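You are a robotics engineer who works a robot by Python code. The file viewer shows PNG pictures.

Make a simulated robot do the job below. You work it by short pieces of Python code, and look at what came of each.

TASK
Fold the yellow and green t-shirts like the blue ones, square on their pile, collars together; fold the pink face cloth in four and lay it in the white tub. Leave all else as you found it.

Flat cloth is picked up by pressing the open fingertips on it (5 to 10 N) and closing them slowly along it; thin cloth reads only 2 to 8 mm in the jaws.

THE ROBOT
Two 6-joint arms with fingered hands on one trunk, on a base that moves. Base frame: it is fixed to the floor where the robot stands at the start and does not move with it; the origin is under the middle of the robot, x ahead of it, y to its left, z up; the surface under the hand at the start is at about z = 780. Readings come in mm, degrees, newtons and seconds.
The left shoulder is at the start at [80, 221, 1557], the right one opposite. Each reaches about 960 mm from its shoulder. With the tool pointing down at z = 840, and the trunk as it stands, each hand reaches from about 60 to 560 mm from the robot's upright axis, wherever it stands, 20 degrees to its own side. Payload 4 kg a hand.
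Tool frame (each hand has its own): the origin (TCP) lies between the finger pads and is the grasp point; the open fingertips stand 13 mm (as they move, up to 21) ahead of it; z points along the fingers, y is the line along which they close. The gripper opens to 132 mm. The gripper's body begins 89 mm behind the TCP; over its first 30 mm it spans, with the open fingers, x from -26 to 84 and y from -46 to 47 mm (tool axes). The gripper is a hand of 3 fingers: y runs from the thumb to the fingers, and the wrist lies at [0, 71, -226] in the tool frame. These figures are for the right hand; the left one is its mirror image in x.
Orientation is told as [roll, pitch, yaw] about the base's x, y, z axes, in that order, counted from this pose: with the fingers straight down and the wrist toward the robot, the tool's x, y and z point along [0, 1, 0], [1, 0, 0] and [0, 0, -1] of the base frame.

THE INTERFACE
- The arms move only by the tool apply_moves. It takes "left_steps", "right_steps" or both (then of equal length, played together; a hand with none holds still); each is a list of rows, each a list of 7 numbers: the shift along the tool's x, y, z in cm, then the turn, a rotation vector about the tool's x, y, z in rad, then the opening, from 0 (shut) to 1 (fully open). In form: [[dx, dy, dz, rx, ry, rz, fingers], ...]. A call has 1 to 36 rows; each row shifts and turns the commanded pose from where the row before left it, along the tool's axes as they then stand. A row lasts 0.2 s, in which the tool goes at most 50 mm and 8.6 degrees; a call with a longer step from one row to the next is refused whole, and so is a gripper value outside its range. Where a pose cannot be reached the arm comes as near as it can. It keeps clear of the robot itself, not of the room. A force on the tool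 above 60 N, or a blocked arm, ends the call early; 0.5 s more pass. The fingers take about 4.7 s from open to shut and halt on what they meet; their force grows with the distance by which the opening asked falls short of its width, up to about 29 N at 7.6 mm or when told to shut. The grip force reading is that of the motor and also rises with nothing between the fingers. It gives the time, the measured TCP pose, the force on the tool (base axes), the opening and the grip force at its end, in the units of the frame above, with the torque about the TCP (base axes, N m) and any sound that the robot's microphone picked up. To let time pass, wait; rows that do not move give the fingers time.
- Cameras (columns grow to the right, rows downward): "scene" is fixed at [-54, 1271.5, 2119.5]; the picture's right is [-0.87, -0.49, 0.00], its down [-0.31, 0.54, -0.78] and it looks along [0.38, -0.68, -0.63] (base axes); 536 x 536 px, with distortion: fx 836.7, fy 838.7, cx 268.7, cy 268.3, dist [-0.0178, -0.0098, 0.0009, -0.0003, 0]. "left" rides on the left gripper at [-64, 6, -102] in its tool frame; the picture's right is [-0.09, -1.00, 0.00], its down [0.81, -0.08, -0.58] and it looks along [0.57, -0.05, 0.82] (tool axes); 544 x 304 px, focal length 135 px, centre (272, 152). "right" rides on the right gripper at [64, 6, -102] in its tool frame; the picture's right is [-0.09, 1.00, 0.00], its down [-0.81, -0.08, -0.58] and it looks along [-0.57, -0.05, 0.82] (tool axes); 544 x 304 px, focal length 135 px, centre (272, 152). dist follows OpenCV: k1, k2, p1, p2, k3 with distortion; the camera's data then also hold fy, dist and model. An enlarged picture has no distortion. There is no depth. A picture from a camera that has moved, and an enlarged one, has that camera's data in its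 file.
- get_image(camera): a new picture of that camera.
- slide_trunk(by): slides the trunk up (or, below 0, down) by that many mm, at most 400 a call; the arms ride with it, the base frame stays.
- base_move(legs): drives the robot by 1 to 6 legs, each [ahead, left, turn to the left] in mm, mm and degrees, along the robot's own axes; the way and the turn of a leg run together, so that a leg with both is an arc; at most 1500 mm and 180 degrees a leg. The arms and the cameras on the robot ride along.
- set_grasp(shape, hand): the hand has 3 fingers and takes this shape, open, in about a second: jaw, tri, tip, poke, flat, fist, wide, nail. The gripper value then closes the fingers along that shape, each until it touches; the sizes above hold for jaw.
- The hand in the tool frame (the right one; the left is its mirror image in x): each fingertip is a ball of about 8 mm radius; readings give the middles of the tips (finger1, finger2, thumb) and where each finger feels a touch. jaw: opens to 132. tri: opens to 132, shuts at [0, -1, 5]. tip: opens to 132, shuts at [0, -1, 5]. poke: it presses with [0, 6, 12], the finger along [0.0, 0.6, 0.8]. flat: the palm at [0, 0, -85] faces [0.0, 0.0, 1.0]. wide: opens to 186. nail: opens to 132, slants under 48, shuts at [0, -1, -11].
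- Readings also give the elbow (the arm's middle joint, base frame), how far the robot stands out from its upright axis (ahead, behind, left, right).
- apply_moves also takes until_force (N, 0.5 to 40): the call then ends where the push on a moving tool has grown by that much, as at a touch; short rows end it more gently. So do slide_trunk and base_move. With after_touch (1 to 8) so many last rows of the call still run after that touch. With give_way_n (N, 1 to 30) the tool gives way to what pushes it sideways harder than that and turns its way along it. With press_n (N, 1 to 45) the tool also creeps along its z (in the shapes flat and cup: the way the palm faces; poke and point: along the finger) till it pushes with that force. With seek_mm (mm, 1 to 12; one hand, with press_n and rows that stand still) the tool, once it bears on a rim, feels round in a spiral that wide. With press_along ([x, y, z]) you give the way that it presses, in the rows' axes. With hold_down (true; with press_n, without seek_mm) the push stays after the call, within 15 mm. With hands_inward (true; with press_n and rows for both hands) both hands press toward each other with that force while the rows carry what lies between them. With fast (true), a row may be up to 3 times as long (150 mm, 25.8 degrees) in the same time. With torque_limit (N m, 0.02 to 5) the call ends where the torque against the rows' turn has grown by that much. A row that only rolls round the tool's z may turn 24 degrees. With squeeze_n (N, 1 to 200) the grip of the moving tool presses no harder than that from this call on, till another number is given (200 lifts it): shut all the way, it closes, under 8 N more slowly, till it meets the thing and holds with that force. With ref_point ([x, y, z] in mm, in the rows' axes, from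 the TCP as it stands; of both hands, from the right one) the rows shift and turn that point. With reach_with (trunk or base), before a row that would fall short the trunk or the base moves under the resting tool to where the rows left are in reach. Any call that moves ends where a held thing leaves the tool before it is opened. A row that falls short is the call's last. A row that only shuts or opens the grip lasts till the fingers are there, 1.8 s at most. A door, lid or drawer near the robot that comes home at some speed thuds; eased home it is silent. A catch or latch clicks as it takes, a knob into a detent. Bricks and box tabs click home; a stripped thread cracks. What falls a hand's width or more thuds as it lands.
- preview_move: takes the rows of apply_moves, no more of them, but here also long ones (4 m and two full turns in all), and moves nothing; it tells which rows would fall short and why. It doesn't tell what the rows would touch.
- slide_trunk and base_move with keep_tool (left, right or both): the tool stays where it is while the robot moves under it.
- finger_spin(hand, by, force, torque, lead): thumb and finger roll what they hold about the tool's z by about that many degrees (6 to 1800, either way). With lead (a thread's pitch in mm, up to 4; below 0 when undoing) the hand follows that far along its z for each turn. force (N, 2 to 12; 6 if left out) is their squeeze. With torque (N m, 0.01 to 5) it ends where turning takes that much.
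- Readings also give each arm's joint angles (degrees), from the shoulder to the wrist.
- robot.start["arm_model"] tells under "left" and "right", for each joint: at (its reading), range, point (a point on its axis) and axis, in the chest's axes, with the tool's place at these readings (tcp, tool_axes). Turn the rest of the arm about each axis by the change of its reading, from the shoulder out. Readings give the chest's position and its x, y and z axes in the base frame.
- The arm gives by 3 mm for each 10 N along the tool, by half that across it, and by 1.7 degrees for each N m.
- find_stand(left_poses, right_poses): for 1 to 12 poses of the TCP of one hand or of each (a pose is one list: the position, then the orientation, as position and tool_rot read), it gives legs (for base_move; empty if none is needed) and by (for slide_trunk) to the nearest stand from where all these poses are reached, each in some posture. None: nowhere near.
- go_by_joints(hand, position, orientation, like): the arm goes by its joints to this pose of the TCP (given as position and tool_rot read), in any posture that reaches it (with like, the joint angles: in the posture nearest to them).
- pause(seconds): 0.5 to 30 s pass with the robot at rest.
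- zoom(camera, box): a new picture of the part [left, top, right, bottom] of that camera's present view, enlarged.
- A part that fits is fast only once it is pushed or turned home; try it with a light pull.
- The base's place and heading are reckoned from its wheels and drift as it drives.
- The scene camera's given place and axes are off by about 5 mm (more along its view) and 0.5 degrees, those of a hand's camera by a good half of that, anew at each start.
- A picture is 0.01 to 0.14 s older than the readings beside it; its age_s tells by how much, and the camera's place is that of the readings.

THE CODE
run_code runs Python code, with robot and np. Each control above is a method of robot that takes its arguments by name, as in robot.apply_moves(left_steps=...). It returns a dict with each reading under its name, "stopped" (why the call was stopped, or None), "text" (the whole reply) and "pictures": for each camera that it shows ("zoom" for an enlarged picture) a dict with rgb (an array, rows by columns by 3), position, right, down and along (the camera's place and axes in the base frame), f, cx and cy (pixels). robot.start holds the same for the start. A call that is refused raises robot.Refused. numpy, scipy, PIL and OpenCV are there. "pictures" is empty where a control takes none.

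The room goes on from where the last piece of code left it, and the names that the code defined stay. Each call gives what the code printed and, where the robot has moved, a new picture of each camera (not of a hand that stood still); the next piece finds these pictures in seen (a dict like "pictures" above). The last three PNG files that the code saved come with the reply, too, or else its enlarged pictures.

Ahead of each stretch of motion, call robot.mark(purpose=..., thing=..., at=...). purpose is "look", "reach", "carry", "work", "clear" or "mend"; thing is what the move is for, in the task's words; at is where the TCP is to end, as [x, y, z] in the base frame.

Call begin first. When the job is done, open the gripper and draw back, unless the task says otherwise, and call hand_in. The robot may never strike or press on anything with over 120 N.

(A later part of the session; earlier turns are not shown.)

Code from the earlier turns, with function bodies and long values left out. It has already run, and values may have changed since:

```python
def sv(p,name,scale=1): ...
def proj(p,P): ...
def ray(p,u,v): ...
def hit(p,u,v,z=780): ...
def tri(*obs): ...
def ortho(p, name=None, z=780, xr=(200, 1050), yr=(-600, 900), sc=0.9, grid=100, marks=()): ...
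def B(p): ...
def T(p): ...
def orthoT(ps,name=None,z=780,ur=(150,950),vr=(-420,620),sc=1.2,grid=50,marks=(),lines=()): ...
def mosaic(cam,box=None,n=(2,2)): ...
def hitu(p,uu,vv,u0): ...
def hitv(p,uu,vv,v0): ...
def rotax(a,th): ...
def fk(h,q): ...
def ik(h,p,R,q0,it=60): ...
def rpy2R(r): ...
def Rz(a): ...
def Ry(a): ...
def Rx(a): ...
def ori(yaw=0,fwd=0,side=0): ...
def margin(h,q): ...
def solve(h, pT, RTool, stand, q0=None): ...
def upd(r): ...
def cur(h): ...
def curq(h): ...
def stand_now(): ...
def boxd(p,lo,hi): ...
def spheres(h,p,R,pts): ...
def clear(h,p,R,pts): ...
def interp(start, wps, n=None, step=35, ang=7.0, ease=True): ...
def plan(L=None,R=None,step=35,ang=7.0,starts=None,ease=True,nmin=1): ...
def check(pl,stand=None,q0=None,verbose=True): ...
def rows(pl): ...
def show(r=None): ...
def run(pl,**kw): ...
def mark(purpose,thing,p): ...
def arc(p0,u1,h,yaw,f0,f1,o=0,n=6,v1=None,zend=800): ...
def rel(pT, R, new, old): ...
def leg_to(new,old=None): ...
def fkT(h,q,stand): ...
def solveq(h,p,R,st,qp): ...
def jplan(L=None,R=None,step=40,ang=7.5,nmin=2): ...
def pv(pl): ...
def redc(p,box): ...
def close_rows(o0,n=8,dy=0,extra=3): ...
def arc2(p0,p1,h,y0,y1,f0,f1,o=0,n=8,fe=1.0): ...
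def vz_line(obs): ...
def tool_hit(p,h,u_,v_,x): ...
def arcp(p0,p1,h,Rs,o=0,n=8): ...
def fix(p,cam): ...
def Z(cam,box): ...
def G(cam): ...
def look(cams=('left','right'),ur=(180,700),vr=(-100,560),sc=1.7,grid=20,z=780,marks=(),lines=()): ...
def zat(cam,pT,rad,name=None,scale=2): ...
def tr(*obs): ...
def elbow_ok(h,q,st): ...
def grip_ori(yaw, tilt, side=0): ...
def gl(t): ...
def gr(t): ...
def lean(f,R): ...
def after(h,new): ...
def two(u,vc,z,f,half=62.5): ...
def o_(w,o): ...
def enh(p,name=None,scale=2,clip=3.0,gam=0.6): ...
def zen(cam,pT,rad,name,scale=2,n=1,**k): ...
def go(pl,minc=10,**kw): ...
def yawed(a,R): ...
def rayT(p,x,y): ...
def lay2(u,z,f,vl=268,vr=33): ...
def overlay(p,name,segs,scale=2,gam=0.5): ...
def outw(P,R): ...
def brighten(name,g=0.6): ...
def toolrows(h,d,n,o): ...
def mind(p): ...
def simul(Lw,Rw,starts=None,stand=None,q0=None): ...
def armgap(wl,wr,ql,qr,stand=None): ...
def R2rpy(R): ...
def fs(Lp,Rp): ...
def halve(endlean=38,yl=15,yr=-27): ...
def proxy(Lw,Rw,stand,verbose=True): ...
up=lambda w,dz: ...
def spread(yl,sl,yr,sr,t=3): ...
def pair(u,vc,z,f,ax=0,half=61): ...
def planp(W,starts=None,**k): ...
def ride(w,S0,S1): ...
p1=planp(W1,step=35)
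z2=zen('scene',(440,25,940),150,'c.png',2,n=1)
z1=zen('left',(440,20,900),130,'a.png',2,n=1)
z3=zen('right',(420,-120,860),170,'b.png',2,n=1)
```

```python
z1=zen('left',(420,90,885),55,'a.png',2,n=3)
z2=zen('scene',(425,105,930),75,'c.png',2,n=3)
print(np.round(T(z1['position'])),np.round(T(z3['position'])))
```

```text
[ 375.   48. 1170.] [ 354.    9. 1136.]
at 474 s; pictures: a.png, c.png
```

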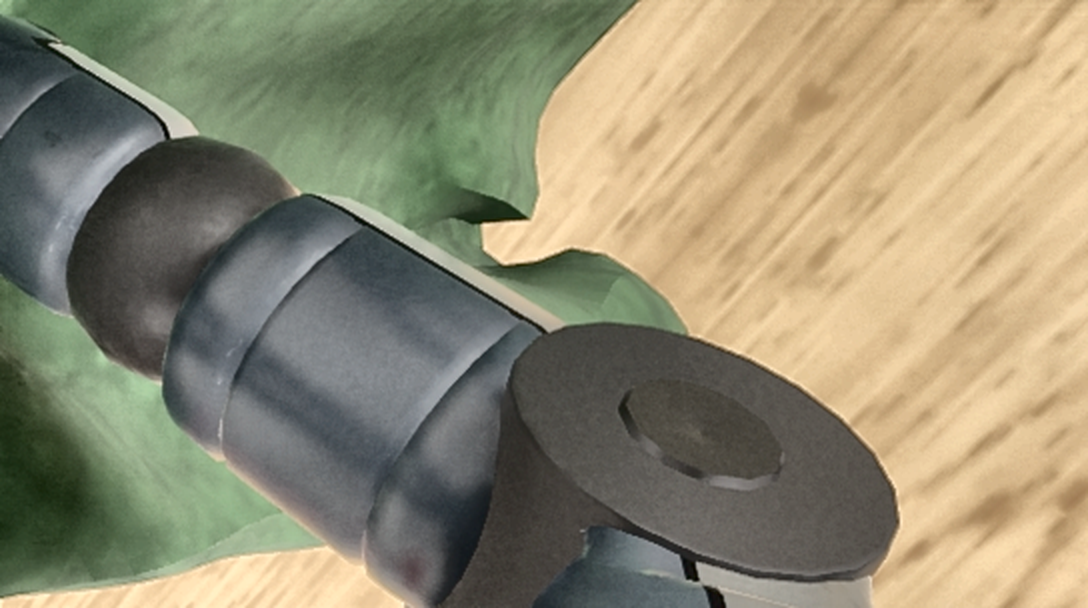

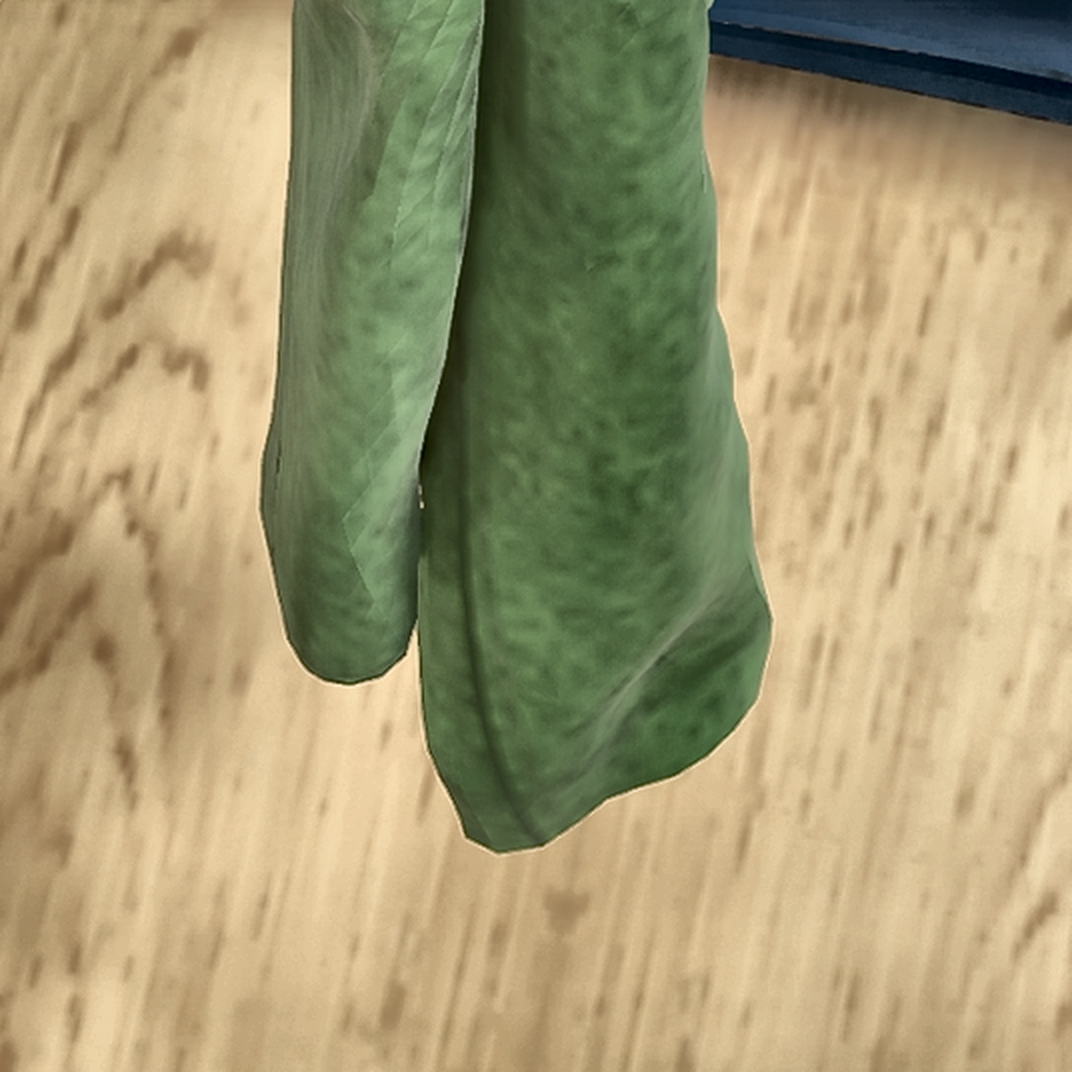

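```python
r=upd(robot.base_move(legs=[leg_to((-40,-22,-12))]));show()
p2=planp([pair(430,-200,1078,50),pair(478,-229,1072,50)],step=30);print(mind(p2).min())
r=go(p2);r=upd(robot.pause(seconds=1.0));show()
z2=zen('scene',(440,-230,930),190,'c.png',2,n=1)
z1=zen('left',(440,-220,880),150,'a.png',2,n=1)
z3=zen('right',(440,-250,880),150,'b.png',2,n=1)
```

```text
left [ 379.4  -80.8 1075.8] z [ 0.73 -0.27 -0.63] y [0.68 0.33 0.65] F [-0.6, -0.7, 0.9] gap 12.0 gf 13.2 q [-33. -19. 130.  12. -88.  51.]
right [ 372.4 -201.5 1075.9] z [ 0.78  0.07 -0.63] y [0.6  0.21 0.77] F [1.6, -0.5, -0.5] gap 13.5 gf 28.9 q [ -23.  -18.  131.   -7. -101.   -3.]
stand [ -37.6  -15.   -12.6 1544.5] t 476.3 stopped None
20.0
left {'n': 6, 'err': np.float64(0.0), 'margin': 18, 'jump': 5, 'clear': (175, 'wallR', 6), 'q': array([-33.,   2., 109.,  11., -87.,  53.])}
right {'n': 6, 'err': np.float64(0.0), 'margin': 13, 'jump': 6, 'clear': (41, 'wallR', 6), 'q': array([  -5.,   -2.,  115.,   -2., -100.,  -23.])}
arm-arm 12
['every row is in reach']
left [ 477.4 -169.8 1071.8] z [ 0.74 -0.25 -0.62] y [0.67 0.36 0.65] F [-0.6, -0.7, 0.8] gap 10.2 gf 13.1 q [-33.   1. 110.  11. -87.  53.]
right [ 477.8 -291.5 1071.2] z [ 0.78  0.11 -0.62] y [0.59 0.24 0.77] F [1.6, -0.1, -2.0] gap 13.5 gf 29.2 q [  -4.   -2.  115.   -2. -100.  -23.]
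stand [ -37.6  -15.1  -12.6 1544.5] t 479.3 stopped None
at 480 s; pictures: scene, right, left, c.png, a.png, b.png
```

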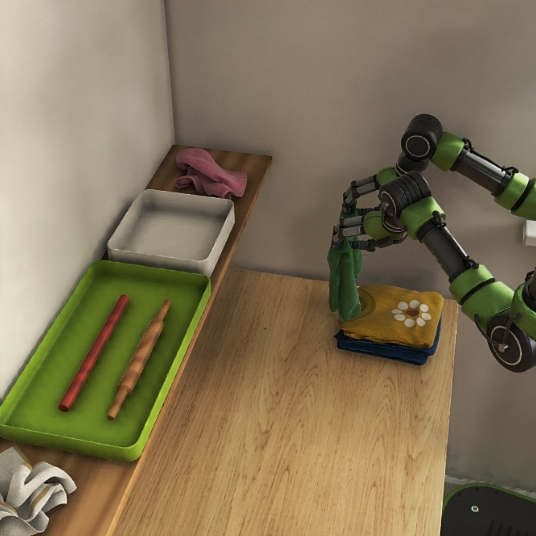

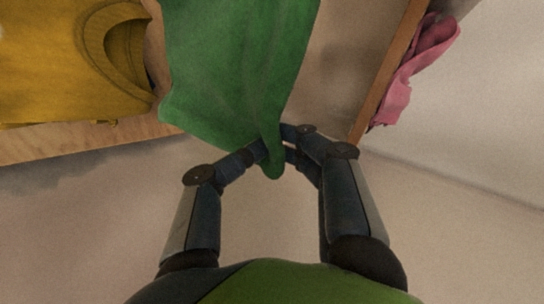

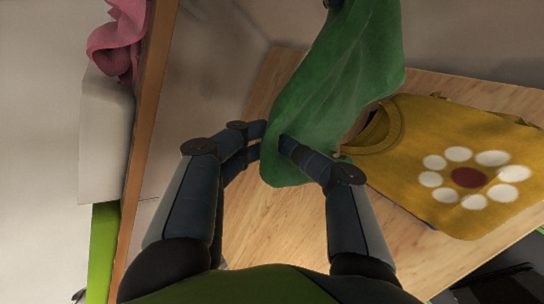

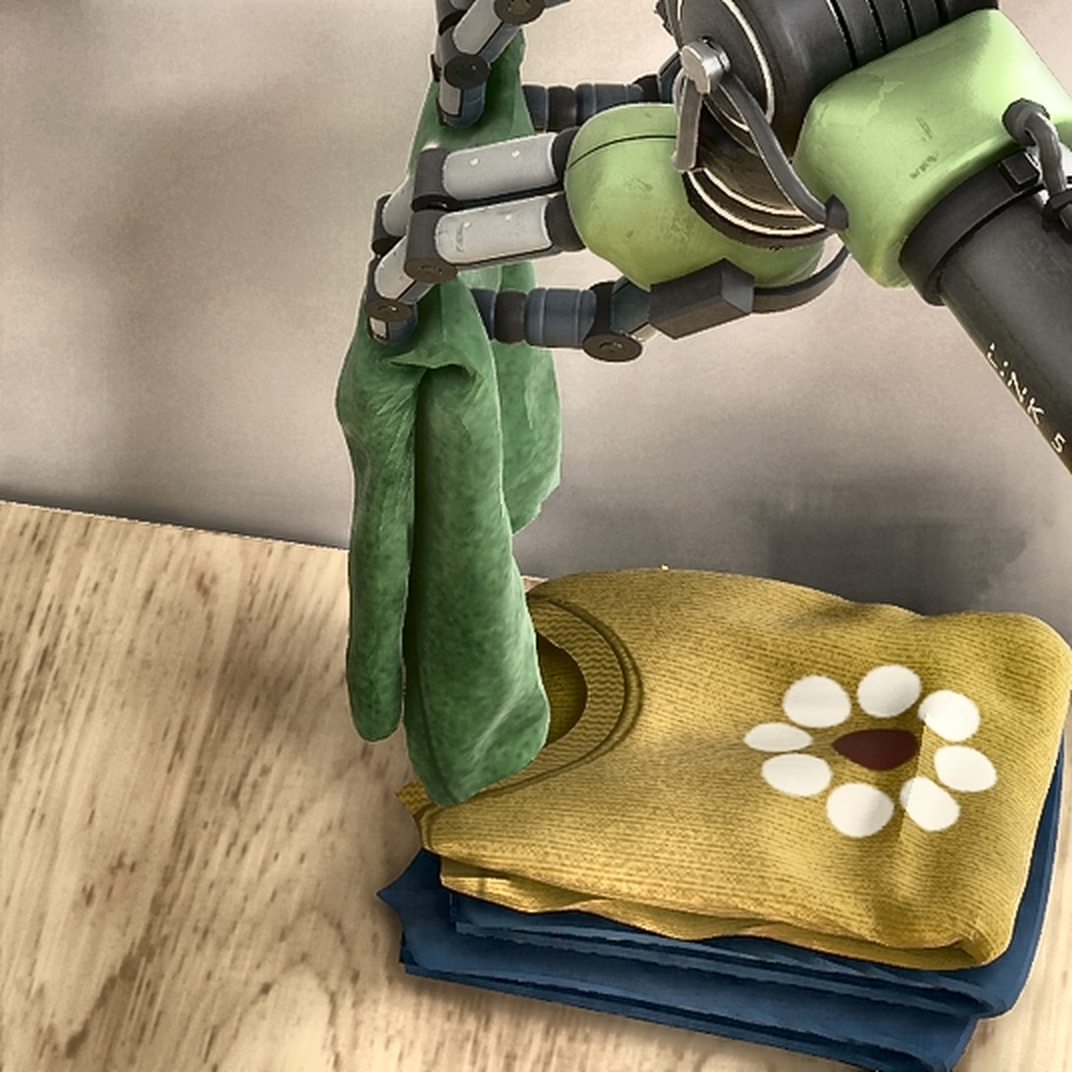

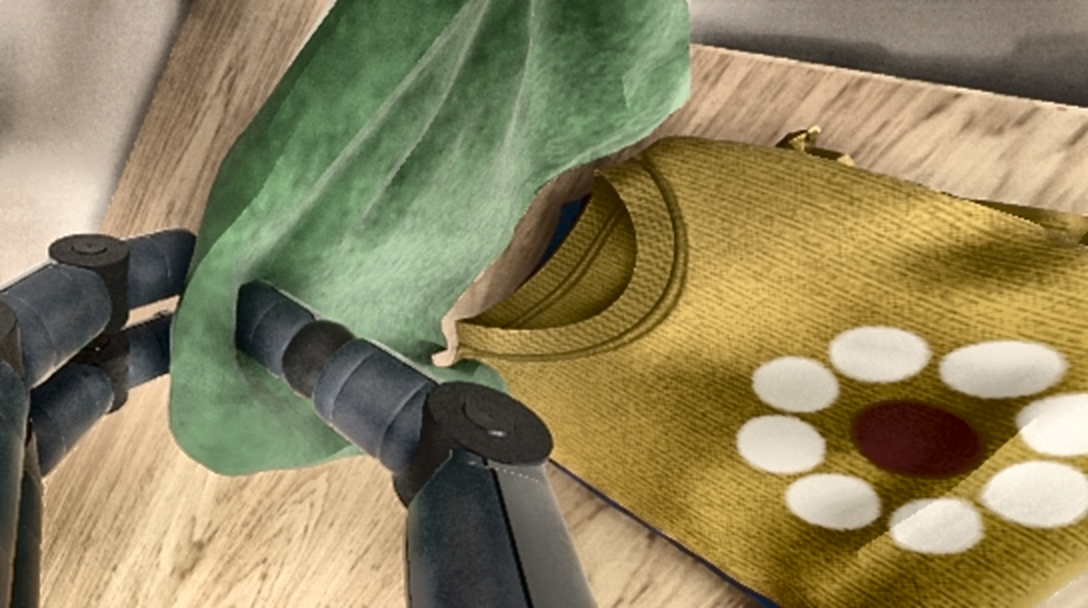

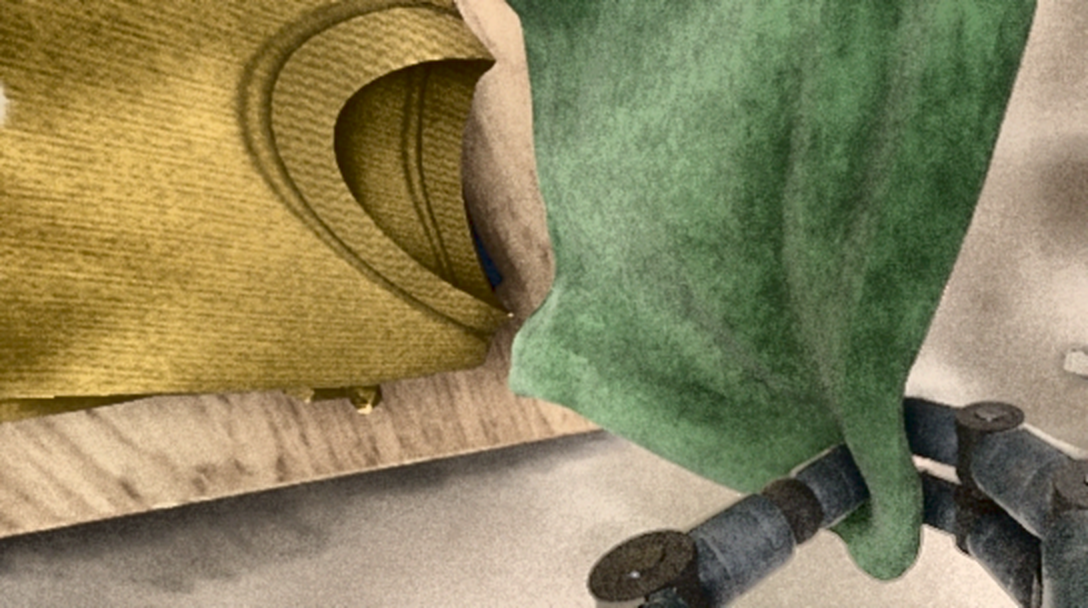

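```python
print('neckL');tr((z1,457,321),(z3,494,63),(z2,397,792))
print('neckR');tr((z1,597,175),(z3,510,317))
print('flower');tr((z1,916,438),(z2,878,749))
print('nub');tr((z1,815,131),(z3,366,410),(z2,665,568))
print('pkt right corner');tr((z1,688,100),(z3,513,392))
print('pkt bulge');tr((z1,503,380),(z2,548,735))
gL=G('left');gR=G('right')
orthoT([gL],'a.png',z=845,ur=(200,540),vr=(-400,-60),sc=2.6,grid=20)
orthoT([gR],'b.png',z=845,ur=(200,540),vr=(-400,-60),sc=2.6,grid=20)
```

```text
neckL
[ 480. -192.  835.] [0.5 1.6 1.5]
neckR
[ 463. -294.  842.] [1.4 1.4]
flower
[ 312. -236.  850.] [0.4 0.4]
nub
[ 401. -336.  839.] [1.2 2.3 1.3]
pkt right corner
[ 442. -313.  902.] [1.4 1.4]
pkt bulge
[ 430. -179.  884.] [5. 5.]
at 480 s; pictures: a.png, b.png
```

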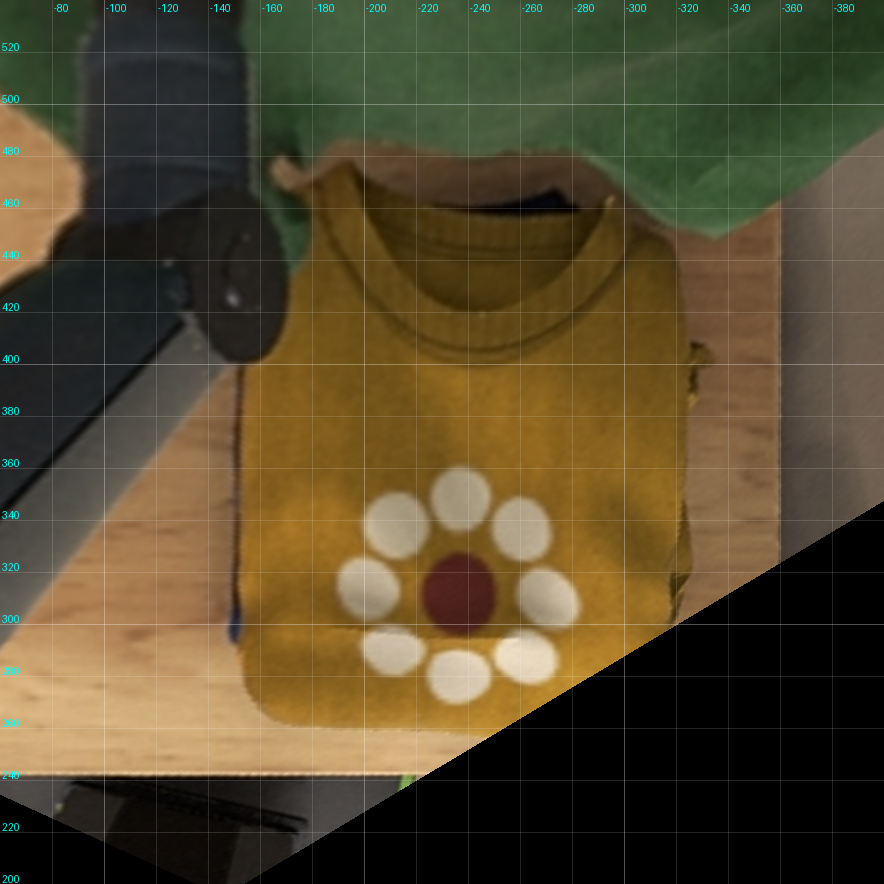

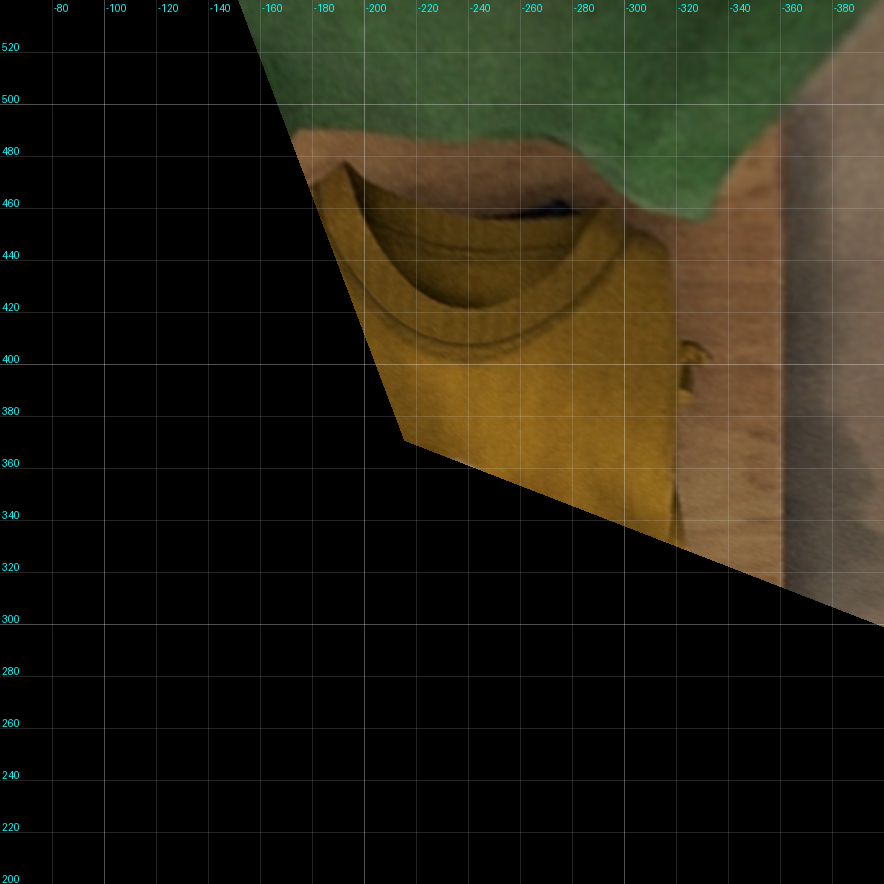

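```python
p2=planp([pair(490,-234,1045,50),pair(478,-234,1024,51),pair(430,-234,1004,53),pair(372,-234,964,57)],step=22);print(mind(p2).min())
r=go(p2);show()
z2=zen('scene',(400,-230,890),170,'c.png',2,n=1)
z1=zen('left',(420,-220,870),130,'a.png',2,n=1)
z3=zen('right',(420,-250,870),130,'b.png',2,n=1)
```

```text
20.0
left {'n': 10, 'err': np.float64(0.2), 'margin': 28, 'jump': 4, 'clear': (106, 'pile', 10), 'q': array([-50., -11., 101.,  -2., -61.,  68.])}
right {'n': 10, 'err': np.float64(0.2), 'margin': 15, 'jump': 4, 'clear': (36, 'wallR', 2), 'q': array([  1., -23., 112.,   1., -70., -28.])}
arm-arm 12
['every row is in reach']
left [ 371.9 -173.4  963.9] z [ 0.81 -0.24 -0.53] y [0.58 0.37 0.73] F [-0.6, -0.1, 1.4] gap 10.5 gf 13.8 q [-51. -11. 102.  -2. -62.  68.]
right [ 371.7 -295.1  964.8] z [ 0.84  0.11 -0.53] y [0.5  0.24 0.83] F [2.4, -0.2, -1.5] gap 13.2 gf 28.9 q [  1. -23. 113.   0. -70. -27.]
stand [ -37.6  -15.1  -12.6 1544.5] t 482.7 stopped None
at 483 s; pictures: scene, right, left, c.png, a.png, b.png
```

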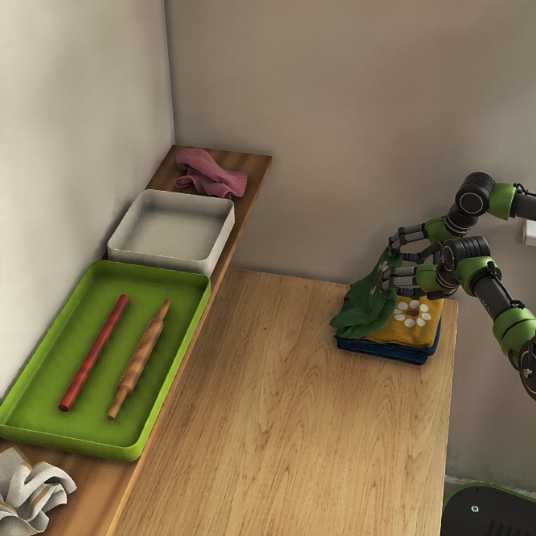

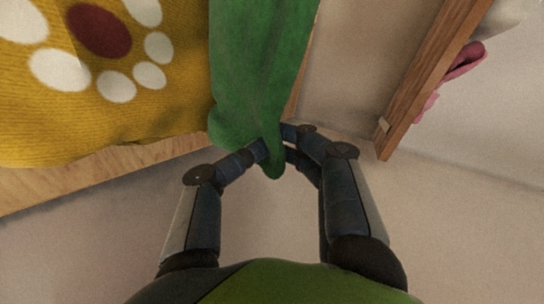

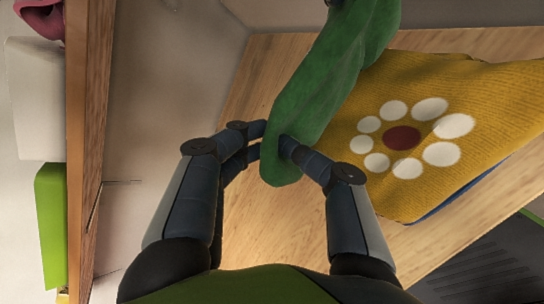

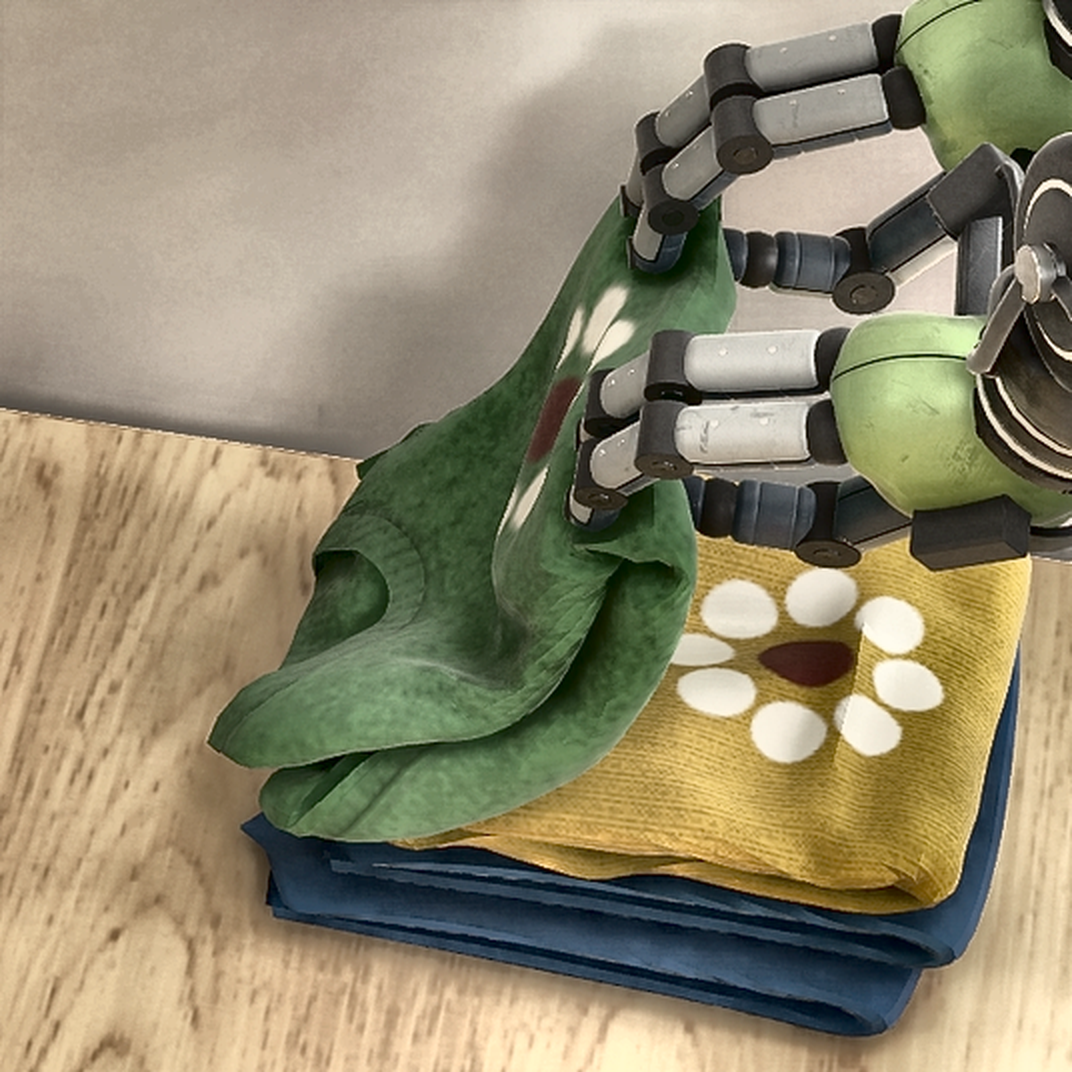

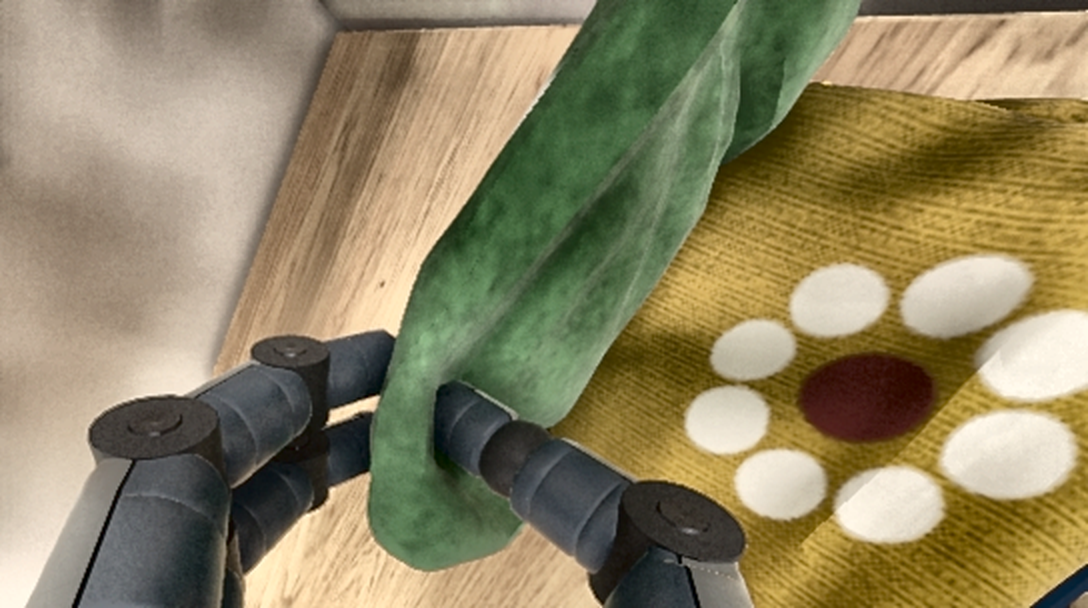

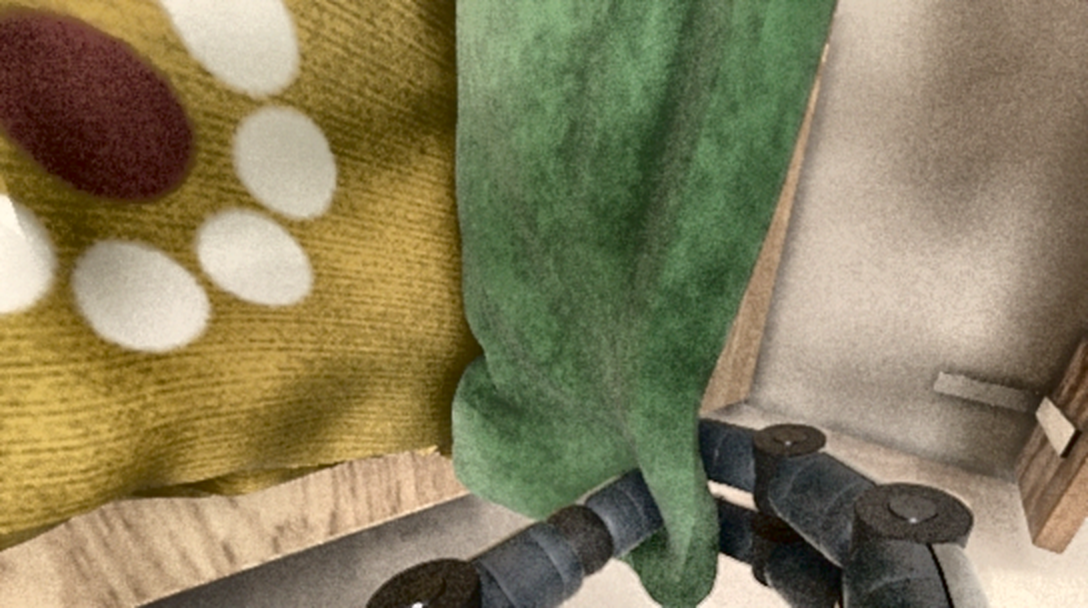

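```python
p2=planp([pair(322,-234,922,60),pair(285,-234,884,63)],step=20);print(mind(p2).min())
r=go(p2);show()
z2=zen('scene',(370,-230,860),160,'c.png',2,n=1)
o=look(('scene',),ur=(200,540),vr=(-400,-60),sc=2.6,z=868)
```

```text
19.0
left {'n': 7, 'err': np.float64(0.0), 'margin': 37, 'jump': 6, 'clear': (22, 'pile', 7), 'q': array([-70., -12.,  86., -22., -47.,  97.])}
right {'n': 7, 'err': np.float64(0.2), 'margin': 33, 'jump': 5, 'clear': (22, 'pile', 7), 'q': array([ 12., -33., 101.,   9., -44., -44.])}
arm-arm 11
['every row is in reach']
left [ 285.3 -172.8  884.9] z [ 0.86 -0.25 -0.44] y [0.5  0.37 0.78] F [-0.6, -0.1, 1.5] gap 10.5 gf 13.7 q [-70. -12.  86. -22. -47.  96.]
right [ 284.7 -294.7  884. ] z [ 0.89  0.11 -0.43] y [0.4  0.24 0.88] F [1.2, 0.0, -0.9] gap 12.9 gf 29.1 q [ 11. -33. 101.   9. -43. -43.]
stand [ -37.6  -15.1  -12.6 1544.5] t 484.8 stopped None
at 486 s; pictures: scene, right, left, c.png, a.png
```

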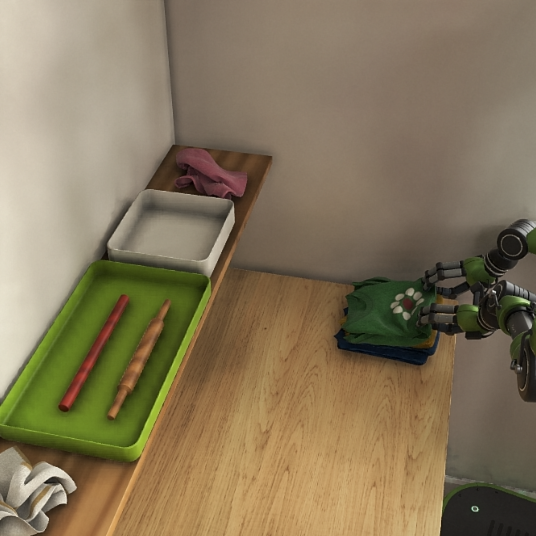

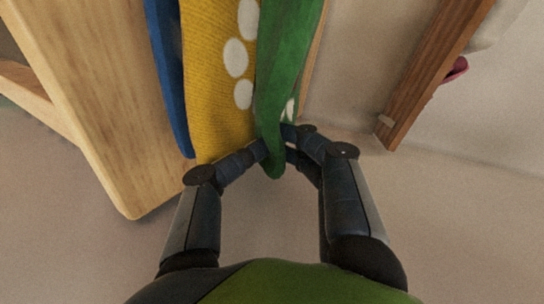

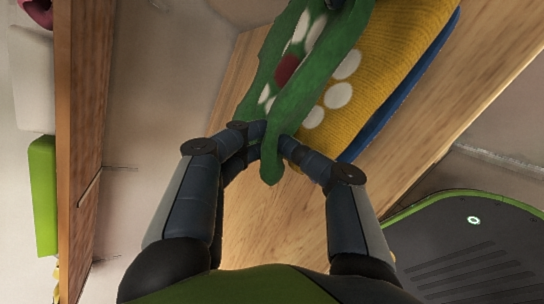

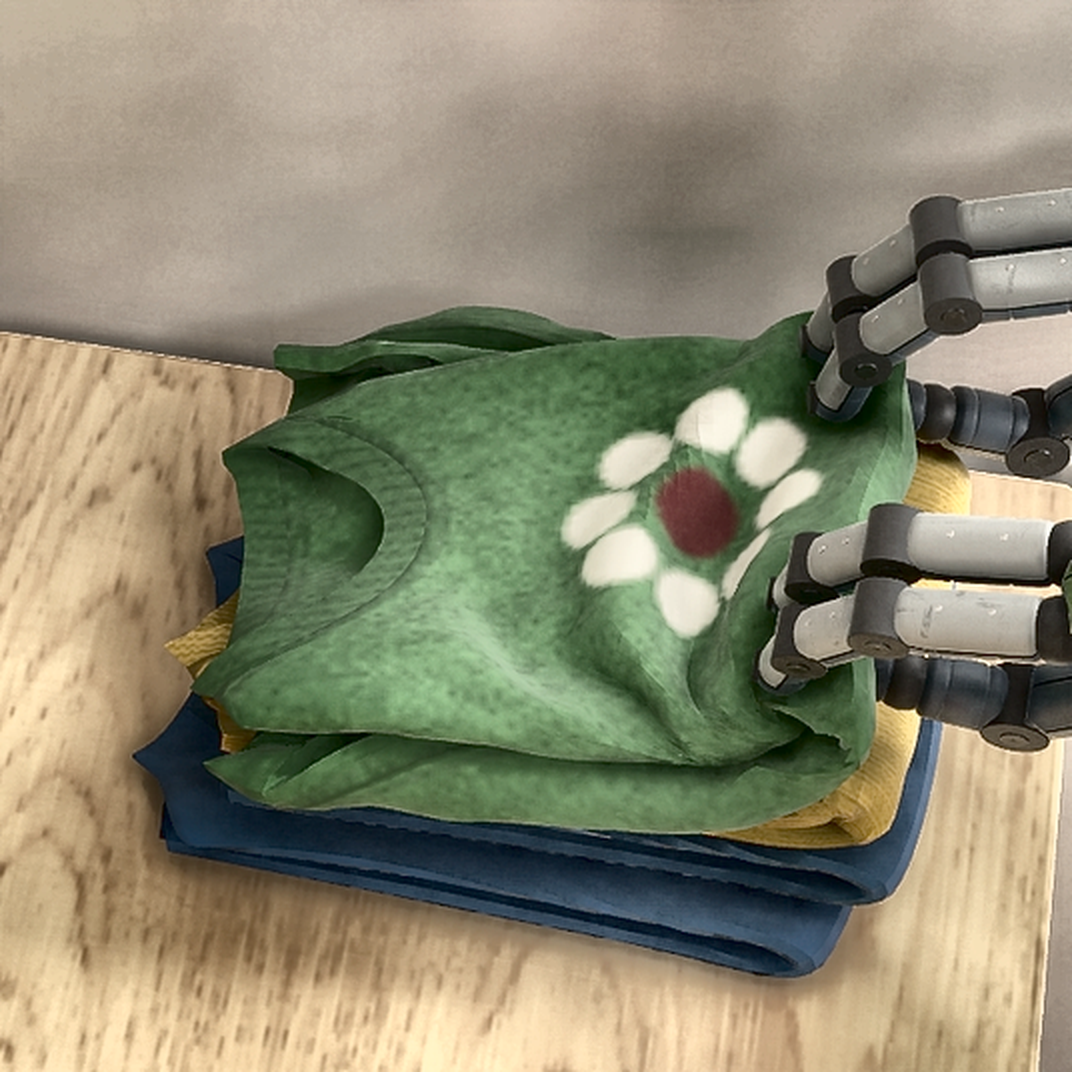

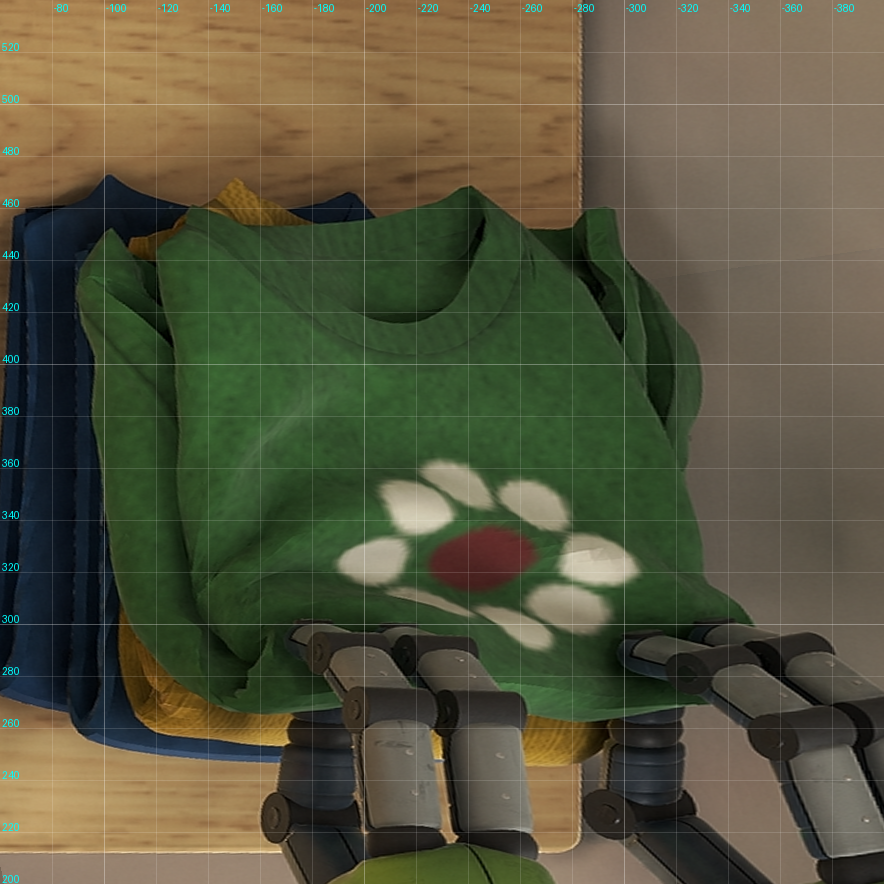

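```python
z1=zen('left',(420,-240,865),110,'a.png',2,n=3)
z3=zen('right',(420,-260,865),110,'b.png',2,n=3)
print(np.round(T(z1['position'])),np.round(T(z3['position'])))
```

```text
[ 198. -203.  961.] [ 184. -242.  922.]
at 489 s; pictures: a.png, b.png
```

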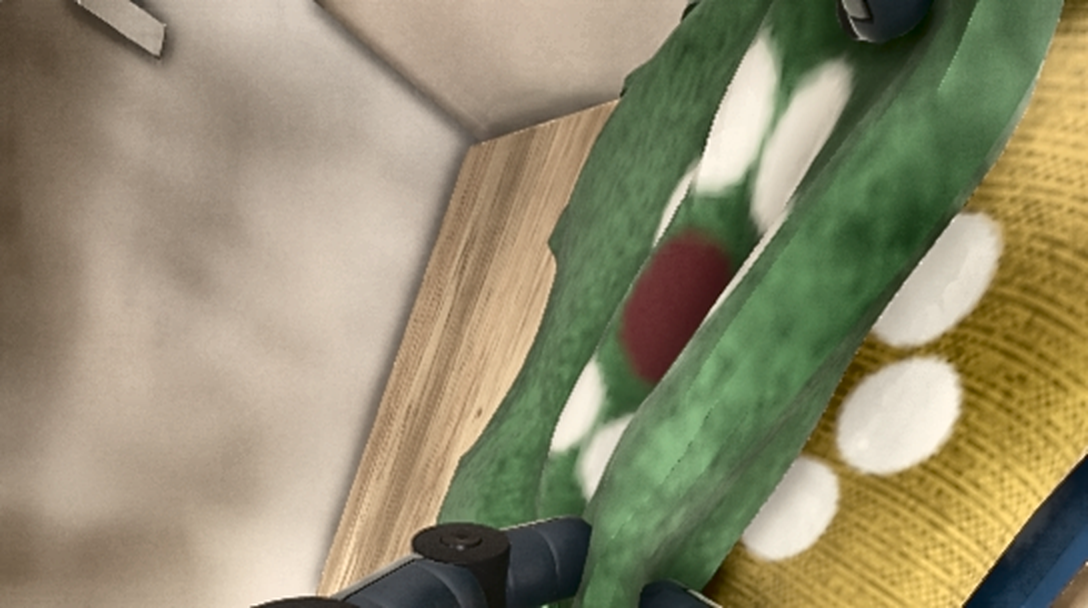

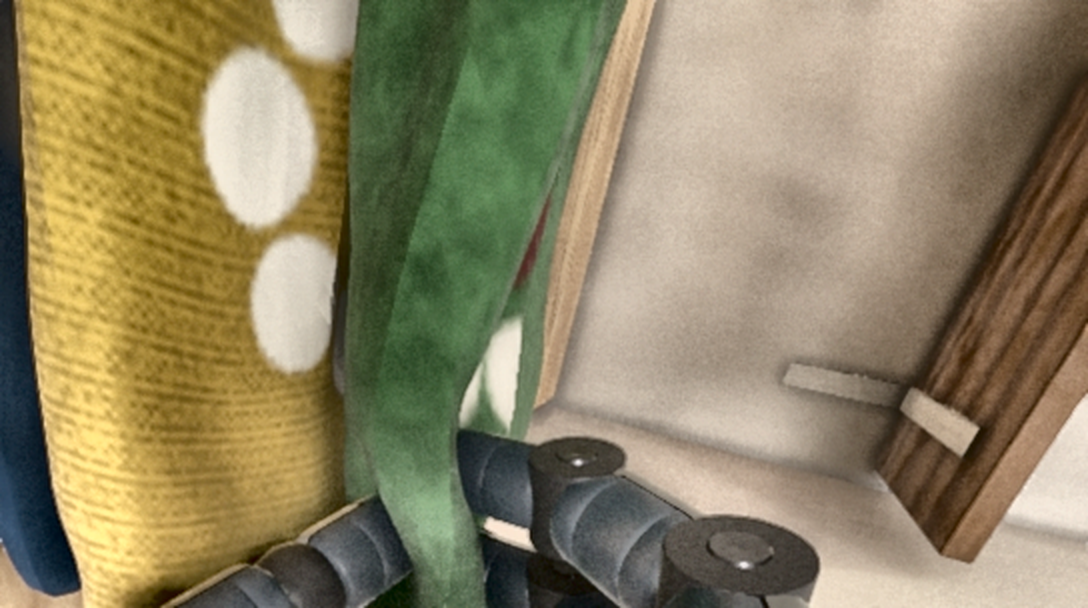

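```python
print('flower');tr((z1,680,305),(z2,697,511))
print('neckR');tr((z1,548,243),(z2,222,453))
print('neckL');tr((z1,461,459),(z2,192,688))
print('hem right corner');tr((z1,626,80),(z2,275,346))
print('right flap top');tr((z1,688,6),(z2,470,307))
```

```text
flower
[ 325. -239.  875.] [1. 1.]
neckR
[ 471. -266.  849.] [1.9 1.9]
neckL
[ 466. -167.  847.] [7.3 7.3]
hem right corner
[ 463. -325.  847.] [2.7 2.7]
right flap top
[ 403. -326.  867.] [2.1 2.1]
at 489 s; pictures: none, as the robot has not moved
```

```python
p2=planp([pair(280,-235,877,63)],step=10);r=go(p2)
mark('clear','green t-shirt',(240,-160,930))
Pl,Rl=cur('left');Pr,Rr=cur('right')
pl=plan(L=[(Pl+Rl[:,1]*11,Rl,0.36)],R=[(Pr+Rr[:,1]*11,Rr,0.36)],nmin=5);print(mind(pl).min())
r=go(pl)
W=[pair(258,-234,892,60,half=63),pair(232,-229,902,54,half=67),pair(238,-215,945,40,half=78)]
W=[(o_(a,0.36),o_(b,0.36)) for a,b in W]
pl=planp(W,step=20);print(mind(pl).min());rs=check(pl);pv(pl)
```

```text
left {'n': 1, 'err': np.float64(0.1), 'margin': 36, 'jump': 2, 'clear': (17, 'pile', 1), 'q': array([-71., -11.,  84., -23., -47.,  99.])}
right {'n': 1, 'err': np.float64(0.2), 'margin': 33, 'jump': 2, 'clear': (17, 'pile', 1), 'q': array([ 13., -33.,  99.,  10., -42., -46.])}
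arm-arm 12
['every row is in reach']
20.0
left {'n': 5, 'err': np.float64(0.0), 'margin': 36, 'jump': 1, 'clear': (17, 'pile', 0), 'q': array([-70., -12.,  87., -22., -48.,  96.])}
right {'n': 5, 'err': np.float64(0.0), 'margin': 33, 'jump': 1, 'clear': (17, 'pile', 0), 'q': array([ 12., -33., 101.,   9., -44., -43.])}
arm-arm 12
['every row is in reach']
20.0
left {'n': 7, 'err': np.float64(0.2), 'margin': 32, 'jump': 8, 'clear': (23, 'pile', 0), 'q': array([-63., -20., 112.,   8., -68.,  82.])}
right {'n': 7, 'err': np.float64(0.1), 'margin': 25, 'jump': 10, 'clear': (25, 'pile', 0), 'q': array([  7., -35., 122.,  -3., -84., -34.])}
arm-arm 13
["right hand would fall short: row 2, 3 (row 2: the arm would meet the robot's body; short by 3.0 mm and 0.0 degrees; another posture of the arm reaches the last pose; with reach_with the robot looks for a place from which the rows are in reach)"]
at 494 s; pictures: scene, right, left
```

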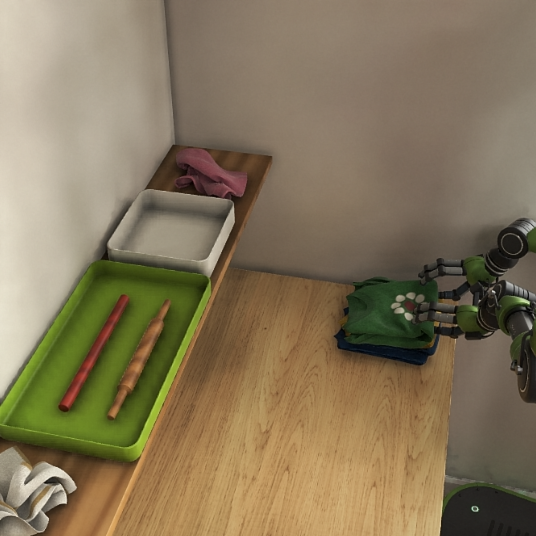

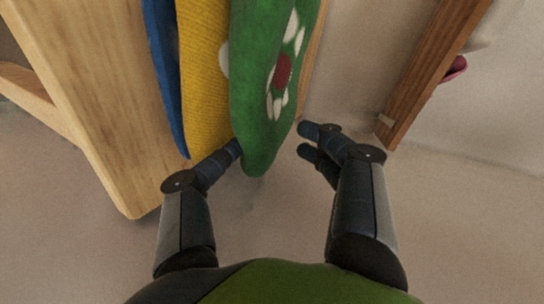

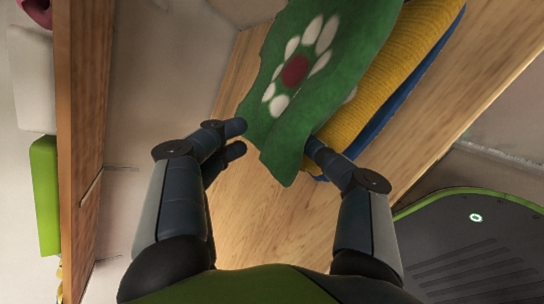

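```python
W=[pair(269,-233,888,56,half=63),pair(250,-229,892,46,half=66),pair(244,-220,930,37,half=72),pair(265,-205,975,30,half=85)]
W=[(o_(a,0.36),o_(b,0.36)) for a,b in W]
pl=planp(W,step=20);print(mind(pl).min())
r=go(pl);show()
z2=zen('scene',(370,-230,860),160,'c.png',2,n=2)
o=look(('left','right'),ur=(200,540),vr=(-400,-60),sc=2.6,z=862)
```

```text
20.0
left {'n': 9, 'err': np.float64(0.0), 'margin': 29, 'jump': 9, 'clear': (23, 'pile', 0), 'q': array([-48., -19., 118.,  21., -82.,  71.])}
right {'n': 9, 'err': np.float64(0.0), 'margin': 9, 'jump': 9, 'clear': (25, 'pile', 0), 'q': array([   0.,  -25.,  124.,   -6., -106.,  -29.])}
arm-arm 13
['every row is in reach']
left [ 264.9 -120.   974.8] z [ 0.48 -0.24 -0.84] y [0.85 0.37 0.38] F [0.0, -0.2, 0.3] gap 47.1 gf 0.1 q [-48. -20. 118.  21. -82.  70.]
right [ 265.6 -289.8  975.3] z [ 0.51  0.1  -0.85] y [0.82 0.24 0.52] F [0.7, -1.1, -1.1] gap 46.8 gf 0.0 q [  -0.  -25.  124.   -6. -105.  -28.]
stand [ -37.6  -15.1  -12.6 1544.5] t 497.4 stopped None
at 497 s; pictures: scene, right, left, c.png, a.png, b.png
```

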